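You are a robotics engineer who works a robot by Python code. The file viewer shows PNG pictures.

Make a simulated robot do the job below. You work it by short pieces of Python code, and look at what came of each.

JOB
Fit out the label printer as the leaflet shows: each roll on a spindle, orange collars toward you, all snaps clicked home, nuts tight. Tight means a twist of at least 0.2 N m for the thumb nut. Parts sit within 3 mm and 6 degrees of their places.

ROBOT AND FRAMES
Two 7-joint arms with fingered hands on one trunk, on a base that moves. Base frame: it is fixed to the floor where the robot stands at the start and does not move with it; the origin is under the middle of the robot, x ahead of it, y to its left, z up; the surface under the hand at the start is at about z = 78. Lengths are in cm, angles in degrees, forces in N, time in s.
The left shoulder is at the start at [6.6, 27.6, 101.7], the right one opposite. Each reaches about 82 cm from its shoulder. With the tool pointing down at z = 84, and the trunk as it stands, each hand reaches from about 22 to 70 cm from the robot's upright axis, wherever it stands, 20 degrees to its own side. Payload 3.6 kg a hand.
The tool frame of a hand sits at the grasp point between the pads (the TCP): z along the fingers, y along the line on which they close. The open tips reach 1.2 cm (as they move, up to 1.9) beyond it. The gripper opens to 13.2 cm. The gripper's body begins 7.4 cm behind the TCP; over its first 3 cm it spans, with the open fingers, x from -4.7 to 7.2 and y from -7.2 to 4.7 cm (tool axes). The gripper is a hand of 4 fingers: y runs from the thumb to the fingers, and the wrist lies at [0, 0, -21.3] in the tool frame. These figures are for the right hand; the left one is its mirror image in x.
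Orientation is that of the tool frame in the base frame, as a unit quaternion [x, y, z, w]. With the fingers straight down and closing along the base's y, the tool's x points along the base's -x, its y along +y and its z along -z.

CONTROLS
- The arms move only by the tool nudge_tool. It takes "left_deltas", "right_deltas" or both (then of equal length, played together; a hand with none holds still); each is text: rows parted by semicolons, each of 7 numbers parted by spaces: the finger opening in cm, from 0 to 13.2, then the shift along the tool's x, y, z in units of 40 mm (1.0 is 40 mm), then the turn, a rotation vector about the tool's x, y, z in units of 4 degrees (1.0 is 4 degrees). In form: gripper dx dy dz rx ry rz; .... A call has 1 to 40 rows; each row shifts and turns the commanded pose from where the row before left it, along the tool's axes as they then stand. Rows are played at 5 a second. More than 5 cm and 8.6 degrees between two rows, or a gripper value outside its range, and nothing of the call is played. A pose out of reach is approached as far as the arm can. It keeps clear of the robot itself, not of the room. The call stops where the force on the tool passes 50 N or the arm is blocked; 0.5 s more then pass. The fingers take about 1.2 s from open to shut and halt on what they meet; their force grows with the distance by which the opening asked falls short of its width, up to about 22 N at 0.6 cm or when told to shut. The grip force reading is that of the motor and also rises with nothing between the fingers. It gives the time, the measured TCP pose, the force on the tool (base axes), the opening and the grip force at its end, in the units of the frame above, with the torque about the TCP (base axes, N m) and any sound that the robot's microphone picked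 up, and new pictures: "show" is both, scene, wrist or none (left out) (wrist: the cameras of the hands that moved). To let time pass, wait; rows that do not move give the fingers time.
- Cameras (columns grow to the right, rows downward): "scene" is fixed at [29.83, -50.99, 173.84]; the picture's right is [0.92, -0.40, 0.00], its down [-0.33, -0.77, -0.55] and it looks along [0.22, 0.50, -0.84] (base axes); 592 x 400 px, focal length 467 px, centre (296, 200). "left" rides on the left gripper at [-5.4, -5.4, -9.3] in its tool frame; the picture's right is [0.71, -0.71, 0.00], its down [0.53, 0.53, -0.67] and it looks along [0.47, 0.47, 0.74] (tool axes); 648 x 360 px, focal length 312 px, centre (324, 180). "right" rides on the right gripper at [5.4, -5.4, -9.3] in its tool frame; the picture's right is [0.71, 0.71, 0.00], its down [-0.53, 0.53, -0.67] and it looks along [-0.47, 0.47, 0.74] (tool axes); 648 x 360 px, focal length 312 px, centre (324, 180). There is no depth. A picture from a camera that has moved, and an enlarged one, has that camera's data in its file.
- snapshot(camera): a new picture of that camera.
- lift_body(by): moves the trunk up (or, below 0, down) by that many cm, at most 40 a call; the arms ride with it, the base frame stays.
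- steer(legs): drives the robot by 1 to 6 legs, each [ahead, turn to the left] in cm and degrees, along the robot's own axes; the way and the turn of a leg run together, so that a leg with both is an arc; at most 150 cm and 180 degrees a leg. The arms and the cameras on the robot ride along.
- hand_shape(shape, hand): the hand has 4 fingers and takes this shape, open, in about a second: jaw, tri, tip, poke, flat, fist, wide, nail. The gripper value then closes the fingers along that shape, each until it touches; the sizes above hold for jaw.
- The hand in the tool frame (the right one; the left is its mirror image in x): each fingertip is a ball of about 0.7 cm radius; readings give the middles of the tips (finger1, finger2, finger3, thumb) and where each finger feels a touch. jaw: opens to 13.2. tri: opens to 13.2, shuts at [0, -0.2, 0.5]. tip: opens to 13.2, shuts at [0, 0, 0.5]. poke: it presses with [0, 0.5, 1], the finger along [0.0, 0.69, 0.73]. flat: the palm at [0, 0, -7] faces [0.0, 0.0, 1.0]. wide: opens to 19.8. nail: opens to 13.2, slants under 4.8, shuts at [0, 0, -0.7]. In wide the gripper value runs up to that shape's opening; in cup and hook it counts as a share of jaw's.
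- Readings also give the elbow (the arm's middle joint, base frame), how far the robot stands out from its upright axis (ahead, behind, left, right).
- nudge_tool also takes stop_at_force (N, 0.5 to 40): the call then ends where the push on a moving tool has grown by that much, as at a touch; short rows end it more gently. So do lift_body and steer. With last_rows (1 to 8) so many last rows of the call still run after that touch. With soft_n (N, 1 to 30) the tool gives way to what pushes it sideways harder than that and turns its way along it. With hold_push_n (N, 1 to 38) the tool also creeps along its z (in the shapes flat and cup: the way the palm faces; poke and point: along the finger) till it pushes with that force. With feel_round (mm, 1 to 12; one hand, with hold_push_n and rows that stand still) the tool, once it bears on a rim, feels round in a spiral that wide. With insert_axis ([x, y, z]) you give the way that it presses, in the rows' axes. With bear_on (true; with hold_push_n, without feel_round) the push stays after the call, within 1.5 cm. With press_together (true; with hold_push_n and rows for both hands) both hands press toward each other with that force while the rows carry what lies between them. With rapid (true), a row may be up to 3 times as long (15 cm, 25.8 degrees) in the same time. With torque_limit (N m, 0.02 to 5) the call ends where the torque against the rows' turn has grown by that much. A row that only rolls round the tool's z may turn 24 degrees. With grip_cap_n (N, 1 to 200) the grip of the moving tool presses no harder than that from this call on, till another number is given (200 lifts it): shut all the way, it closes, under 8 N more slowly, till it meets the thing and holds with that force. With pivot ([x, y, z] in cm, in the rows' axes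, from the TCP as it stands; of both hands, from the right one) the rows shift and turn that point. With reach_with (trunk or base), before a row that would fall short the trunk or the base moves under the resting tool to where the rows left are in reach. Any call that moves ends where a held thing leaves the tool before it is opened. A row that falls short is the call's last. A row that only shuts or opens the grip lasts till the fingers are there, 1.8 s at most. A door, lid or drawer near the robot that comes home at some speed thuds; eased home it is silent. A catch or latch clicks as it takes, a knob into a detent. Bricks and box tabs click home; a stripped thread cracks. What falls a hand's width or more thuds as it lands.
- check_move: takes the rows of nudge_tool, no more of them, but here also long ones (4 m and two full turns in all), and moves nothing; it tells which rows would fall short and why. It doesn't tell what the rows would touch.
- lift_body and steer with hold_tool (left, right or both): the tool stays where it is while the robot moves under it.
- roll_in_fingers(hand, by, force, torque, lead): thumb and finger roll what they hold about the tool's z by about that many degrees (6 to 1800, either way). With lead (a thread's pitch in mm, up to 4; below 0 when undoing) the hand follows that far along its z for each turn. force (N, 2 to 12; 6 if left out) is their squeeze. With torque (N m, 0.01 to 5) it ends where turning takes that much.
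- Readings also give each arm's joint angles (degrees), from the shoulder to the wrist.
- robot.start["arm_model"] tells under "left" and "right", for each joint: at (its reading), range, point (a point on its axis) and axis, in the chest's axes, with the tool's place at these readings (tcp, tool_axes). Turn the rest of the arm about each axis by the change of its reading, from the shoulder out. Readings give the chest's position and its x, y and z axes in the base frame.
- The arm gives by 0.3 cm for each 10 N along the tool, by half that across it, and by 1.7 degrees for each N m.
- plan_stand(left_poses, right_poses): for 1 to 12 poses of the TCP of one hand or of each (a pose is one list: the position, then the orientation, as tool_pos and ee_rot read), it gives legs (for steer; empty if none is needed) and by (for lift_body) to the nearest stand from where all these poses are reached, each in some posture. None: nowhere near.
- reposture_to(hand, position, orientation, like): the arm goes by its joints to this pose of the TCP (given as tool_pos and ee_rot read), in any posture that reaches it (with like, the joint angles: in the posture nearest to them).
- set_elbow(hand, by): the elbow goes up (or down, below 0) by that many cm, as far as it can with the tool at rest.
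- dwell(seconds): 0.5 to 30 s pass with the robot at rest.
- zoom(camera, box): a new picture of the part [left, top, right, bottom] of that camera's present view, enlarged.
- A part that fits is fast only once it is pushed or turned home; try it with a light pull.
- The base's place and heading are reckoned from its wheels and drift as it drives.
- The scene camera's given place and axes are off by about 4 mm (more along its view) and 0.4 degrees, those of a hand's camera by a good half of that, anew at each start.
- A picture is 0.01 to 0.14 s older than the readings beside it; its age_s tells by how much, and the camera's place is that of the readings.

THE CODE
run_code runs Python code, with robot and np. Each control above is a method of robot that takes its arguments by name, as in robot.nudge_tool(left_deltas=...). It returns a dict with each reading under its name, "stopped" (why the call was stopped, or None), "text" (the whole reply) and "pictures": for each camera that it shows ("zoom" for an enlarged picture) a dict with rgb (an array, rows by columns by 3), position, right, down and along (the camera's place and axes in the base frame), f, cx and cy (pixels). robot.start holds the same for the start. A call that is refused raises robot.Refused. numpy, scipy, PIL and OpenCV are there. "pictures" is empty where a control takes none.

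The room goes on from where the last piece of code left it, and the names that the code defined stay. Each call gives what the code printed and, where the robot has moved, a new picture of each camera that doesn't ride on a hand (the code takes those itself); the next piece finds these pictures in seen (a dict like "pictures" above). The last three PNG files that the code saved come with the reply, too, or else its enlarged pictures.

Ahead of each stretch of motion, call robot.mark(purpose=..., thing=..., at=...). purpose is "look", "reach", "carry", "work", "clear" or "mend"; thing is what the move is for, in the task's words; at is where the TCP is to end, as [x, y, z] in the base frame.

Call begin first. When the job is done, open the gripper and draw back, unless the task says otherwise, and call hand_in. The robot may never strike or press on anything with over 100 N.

Request:
begin()

```text
The code runs in /workdir/runs/start0.
time: 0.0
left_tool_pos: [33.59, 25.27, 104.75]
left_ee_rot: [-0.001, 1.0, 0.0, -0.001]
left_contact_force: [-0.3, 0.5, 0.5]
left_ft_torque: [-0.01, -0.03, -0.03]
left_finger_gap: 13.19
left_finger_force: 0.0
left_shape: jaw
left_fingertips: [[-7.34, -0.02, 0.51], [0.02, 7.29, 0.44], [7.19, 0.0, 0.51], [-0.06, -7.31, 0.48]]
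left_joint angles: [101.1, 73.4, -43.1, 117.1, -53.7, 115.2, -11.0]
left_elbow: [26.36, 49.73, 112.27]
right_tool_pos: [47.37, -9.21, 103.53]
right_ee_rot: [0.001, 1.0, 0.0, 0.0]
right_contact_force: [-0.7, 0.4, -0.5]
right_ft_torque: [-0.02, -0.01, 0.01]
right_finger_gap: 13.18
right_finger_force: 0.1
right_shape: jaw
right_fingertips: [[7.17, -0.08, 0.53], [0.02, 7.11, 0.49], [-7.17, 0.09, 0.39], [0.06, -7.31, 0.49]]
right_joint angles: [109.0, 37.7, -54.6, 78.3, 103.3, -115.2, -20.1]
right_elbow: [35.85, -32.54, 112.06]
trunk travel left (down, up): [-27.5, 40.1]
robot x, y, heading: [-0.27, -0.28, -0.0]
stands out: [55.5, 25.0, 56.6, 39.7]
chest position: [2.6, 0.01, 99.73]
chest axes: [[0.9932, 0.0, -0.1161], [0.0, 1.0, 0.0], [0.1161, 0.0, 0.9932]]
at 0 s; pictures: scene
```

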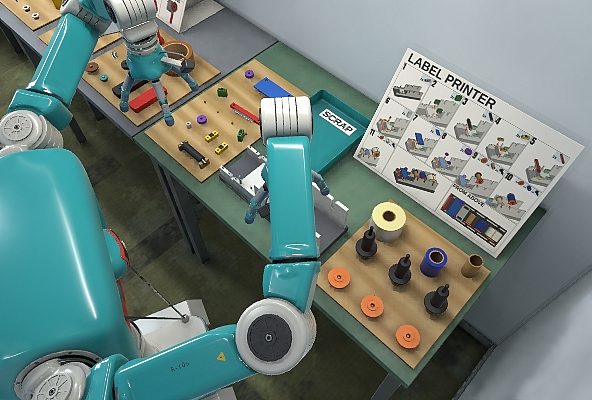

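```python
from PIL import Image
import json
print(robot.start.keys())
print(robot.start['arm_model'])
def save(p,name,scale=1):
    im=Image.fromarray(p['rgb'].astype(np.uint8))
    if scale!=1: im=im.resize((int(im.width*scale),int(im.height*scale)),Image.LANCZOS)
    im.save(name)
r=robot.zoom(camera='scene',box=[350,40,590,260])
p=r['pictures']['zoom']; print(p['rgb'].shape,{k:v for k,v in p.items() if k!='rgb'})
print(r['text'])
```

```text
dict_keys(['stopped', 'text', 'time', 'left_tool_pos', 'left_ee_rot', 'left_contact_force', 'left_ft_torque', 'left_finger_gap', 'left_finger_force', 'left_shape', 'left_fingertips', 'left_joint angles', 'left_elbow', 'right_tool_pos', 'right_ee_rot', 'right_contact_force', 'right_ft_torque', 'right_finger_gap', 'right_finger_force', 'right_shape', 'right_fingertips', 'right_joint angles', 'right_elbow', 'trunk travel left (down, up)', 'robot x, y, heading', 'stands out', 'chest position', 'chest axes', 'pictures', 'arm_model'])
{'left': {'at': [101.05, 73.35, -43.14, 117.1, -53.73, 115.22, -11.02], 'range': [[-66.0, 170.0], [-23.0, 147.0], [-147.0, 147.0], [2.0, 144.0], [-164.0, 164.0], [-115.0, 115.0], [-172.0, 172.0]], 'point': [[1.88, 21.45, 0.14], [3.85, 27.55, 2.43], [8.97, 34.68, 5.69], [22.11, 49.55, 15.26], [25.21, 42.54, 21.15], [27.6, 25.15, 29.83], [28.24, 25.15, 24.37]], 'axis': [[0.0003, -0.9553, -0.2955], [-0.1927, -0.2901, 0.9374], [-0.5461, -0.762, -0.348], [0.7266, -0.2242, -0.6494], [-0.1223, 0.888, -0.4433], [0.9749, 0.1911, 0.1139], [-0.1161, 0.0001, 0.9932]], 'slides': [False, False, False, False, False, False, False], 'tcp': [30.07, 25.15, 8.69], 'tool_axes': [[-0.9932, 0.0, -0.1161], [0.0, 1.0, -0.0001], [0.1161, -0.0001, -0.9932]]}, 'right': {'at': [108.97, 37.72, -54.58, 78.35, 103.26, -115.21, -20.09],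 'range': [[-66.0, 170.0], [-23.0, 147.0], [-147.0, 147.0], [2.0, 144.0], [-164.0, 164.0], [-115.0, 115.0], [-172.0, 172.0]], 'point': [[1.88, -21.46, 0.14], [3.78, -27.48, 2.69], [12.07, -29.77, 6.39], [31.64, -32.45, 16.15], [36.5, -25.85, 21.28], [41.56, -9.2, 30.27], [42.21, -9.21, 24.81]], 'axis': [[-0.0003, -0.9553, 0.2955], [0.326, -0.2794, -0.9031], [0.8852, -0.2451, 0.3954], [-0.458, -0.3104, 0.833], [0.2585, 0.8501, 0.4589], [0.9329, -0.343, 0.1098], [0.1167, -0.0004, -0.9932]], 'slides': [False, False, False, False, False, False, False], 'tcp': [44.05, -9.21, 9.12], 'tool_axes': [[-0.9932, -0.0006, -0.1167], [-0.0006, 1.0, -0.0005], [0.1167, -0.0004, -0.9932]]}}
(400, 592, 3) {'position': array([ 29.83, -50.99, 173.84]), 'right': array([ 0.9176, -0.3974,  0.    ]), 'down': array([-0.3326, -0.768 , -0.5474]), 'along': array([ 0.2175,  0.5023, -0.8369]), 'f': 849.5, 'cx': 53.8, 'cy': 290.9, 'age_s': 0.1}
1.82 times; it has an f, cx and cy of its own
at 0 s; pictures: 002_zoom.png
```

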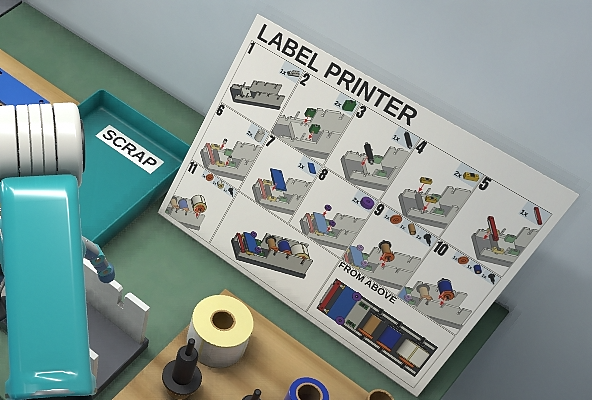

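```python
import cv2
def zoom(cam,box):
    return robot.zoom(camera=cam,box=list(box))['pictures']['zoom']
# mosaic of scene at 6x
def mosaic(cam,box,W=592,H=400,S=6):
    x0,y0,x1,y1=box
    out=np.zeros(((y1-y0)*S,(x1-x0)*S,3),np.float32); wt=np.zeros(out.shape[:2],np.float32)
    w=int(W/S);h=int(H/S)
    base=robot.snapshot(camera=cam)['pictures'][cam]
    xs=list(range(x0,x1-w,w-6))+[x1-w]; ys=list(range(y0,y1-h,h-6))+[y1-h]
    for y in ys:
        for x in xs:
            p=zoom(cam,[x,y,x+w,y+h])
            s=p['f']/base['f']
            # mosaic px (U,V): base u = x0+U/S ; zoom u = (u-cx)*s+p.cx
            M=np.array([[s/S,0,(x0-base['cx'])*s+p['cx']],[0,s/S,(y0-base['cy'])*s+p['cy']]],np.float32)
            im=cv2.warpAffine(p['rgb'].astype(np.float32),M,(out.shape[1],out.shape[0]),flags=cv2.INTER_LINEAR|cv2.WARP_INVERSE_MAP)
            m=cv2.warpAffine(np.ones(p['rgb'].shape[:2],np.float32),M,(out.shape[1],out.shape[0]),flags=cv2.INTER_LINEAR|cv2.WARP_INVERSE_MAP)
            m2=(m>0.999).astype(np.float32)
            out+=im*m2[...,None]; wt+=m2
    out/=np.maximum(wt,1e-6)[...,None]
    q=dict(base); q['rgb']=out.astype(np.uint8); q['f']=base['f']*S; q['cx']=(base['cx']-x0)*S; q['cy']=(base['cy']-y0)*S
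    return q
M0=mosaic('scene',[0,0,592,400])
print(M0['rgb'].shape)
save(M0,'M0.png')
# leaflet corners in base px
cs=np.array([[350+259/1.82+0,40+14/1.82],[350+579/1.82,40+193/1.82],[350+420/1.82,40+396/1.82],[350+159/1.82,40+212/1.82]])
pz=p
def z2b(p,uv,f=467,c=(296,200)):
    return np.array([(uv[0]-p['cx'])*f/p['f']+c[0],(uv[1]-p['cy'])*f/p['f']+c[1]])
cs=np.array([z2b(p,u) for u in [(259,14),(579,193),(420,396),(159,212)]])*6
Wd,Hd=2100,1480
Hm=cv2.getPerspectiveTransform(cs.astype(np.float32),np.float32([[0,0],[Wd,0],[Wd,Hd],[0,Hd]]))
L=cv2.warpPerspective(M0['rgb'],Hm,(Wd,Hd),flags=cv2.INTER_CUBIC)
Image.fromarray(L).save('leaf.png')
import os; print(os.getcwd(), os.listdir('.')[:10])
```

```text
(2400, 3552, 3)
/workdir/runs/start0 ['now.json', '.link', 'leaf.png', '.new', 'M0.png', '.mark', '.shown', 'printed.txt', 'pics']
at 0 s; pictures: none, as the robot has not moved
```

View /workdir/runs/start0/leaf.png

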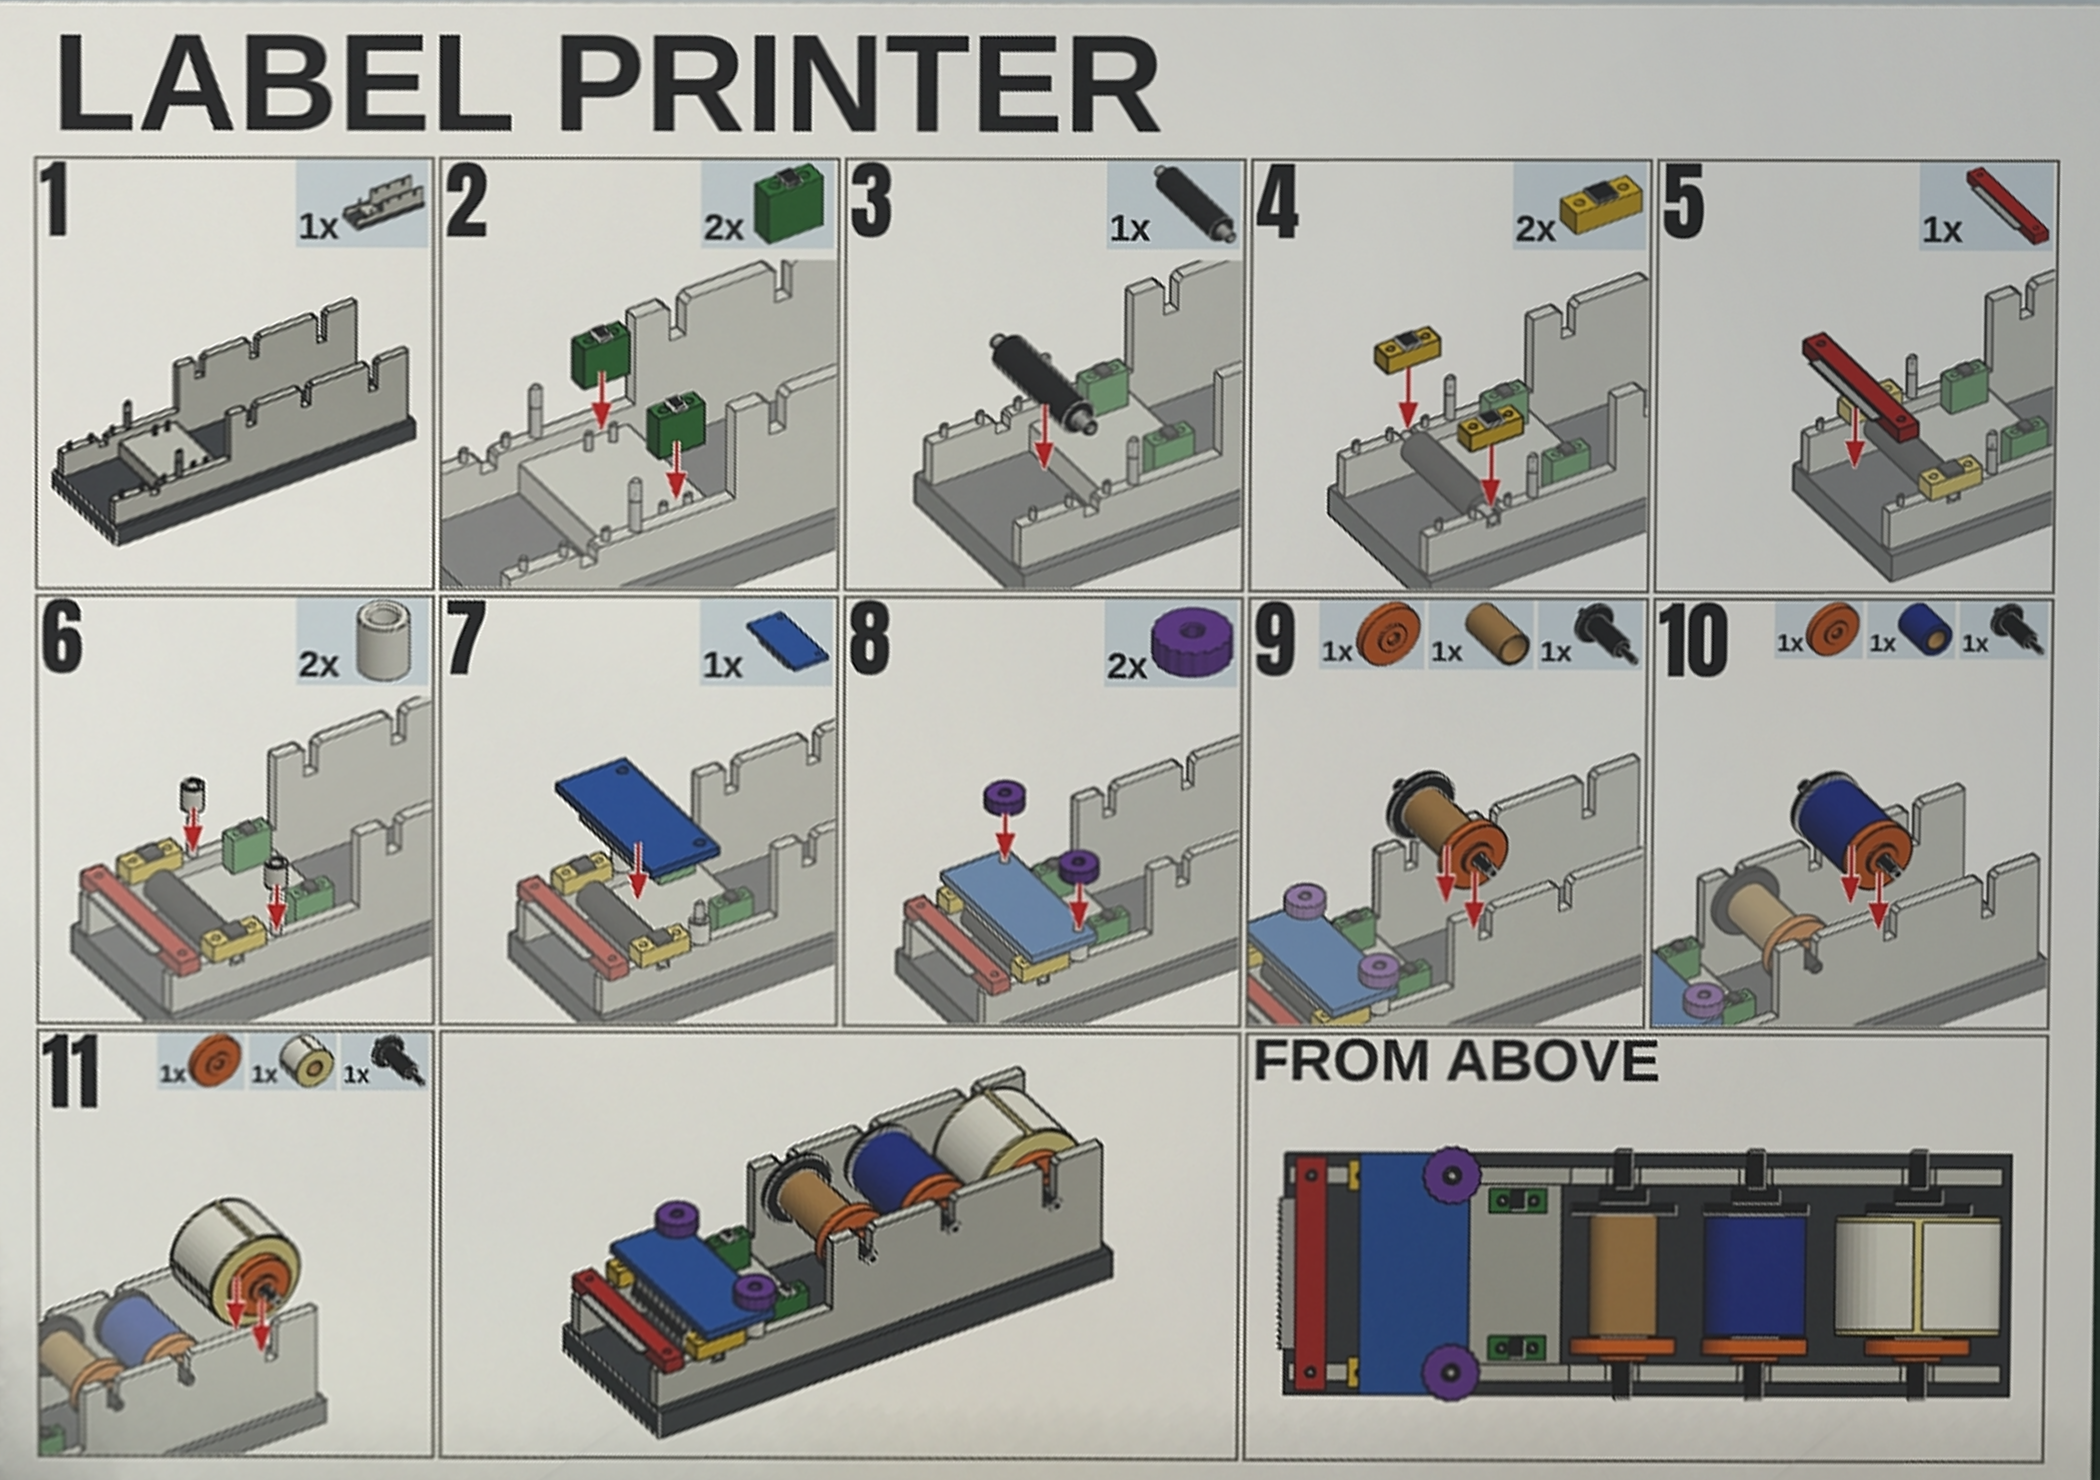

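View /workdir/runs/start0/M0.png

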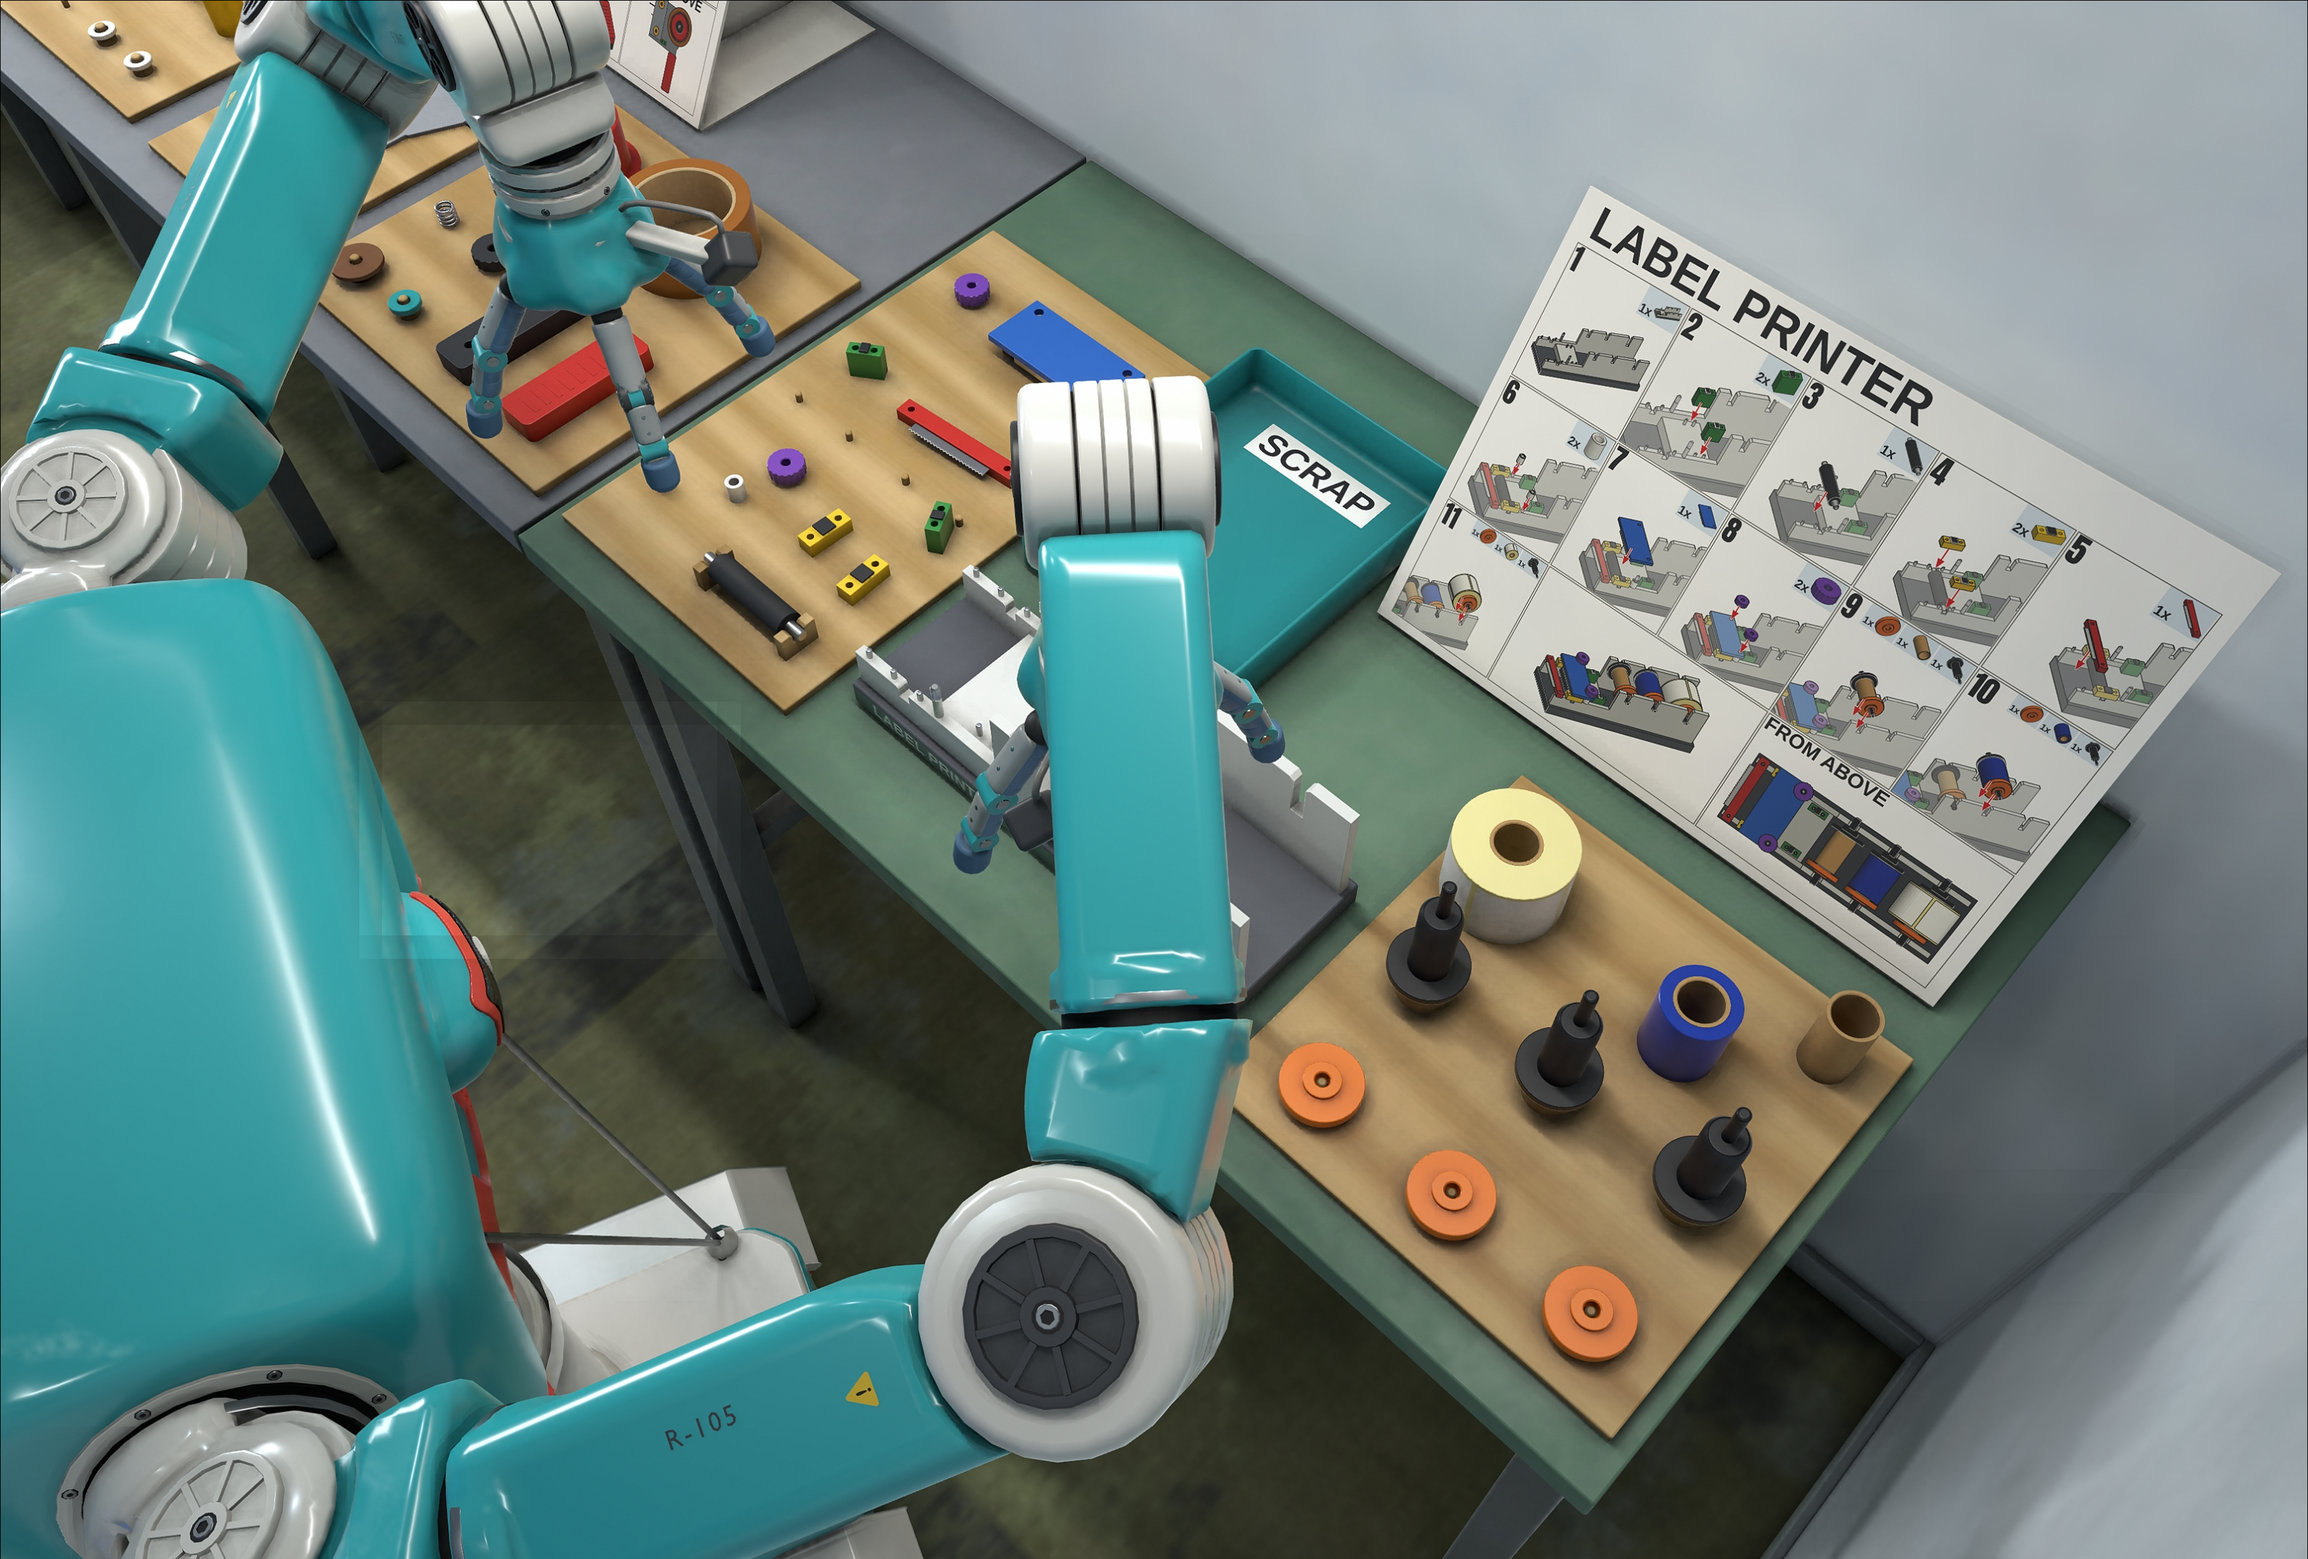

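```python
ML0=mosaic('left',[0,0,648,360],648,360,4)
MR0=mosaic('right',[0,0,648,360],648,360,4)
save(ML0,'ML0.png'); save(MR0,'MR0.png')
Image.fromarray(M0['rgb'][330:1150,820:1920]).resize((2200,1640),Image.LANCZOS).save('c1.png')
print({k:v for k,v in MR0.items() if k!='rgb'})
print({k:v for k,v in ML0.items() if k!='rgb'})
```

```text
{'position': array([ 42.08, -14.62, 112.82]), 'right': array([-7.088e-01,  7.054e-01, -2.000e-04]), 'down': array([0.5249, 0.5276, 0.6679]), 'along': array([ 0.4713,  0.4734, -0.7442]), 'f': 1248.4, 'cx': 1296.0, 'cy': 720.0, 'age_s': 0.109}
{'position': array([ 38.9 ,  19.96, 114.  ]), 'right': array([-7.074e-01, -7.068e-01, -3.000e-04]), 'down': array([-0.5252,  0.5252,  0.6696]), 'along': array([-0.4731,  0.4738, -0.7427]), 'f': 1248.4, 'cx': 1296.0, 'cy': 720.0, 'age_s': 0.088}
at 0 s; pictures: none, as the robot has not moved
```

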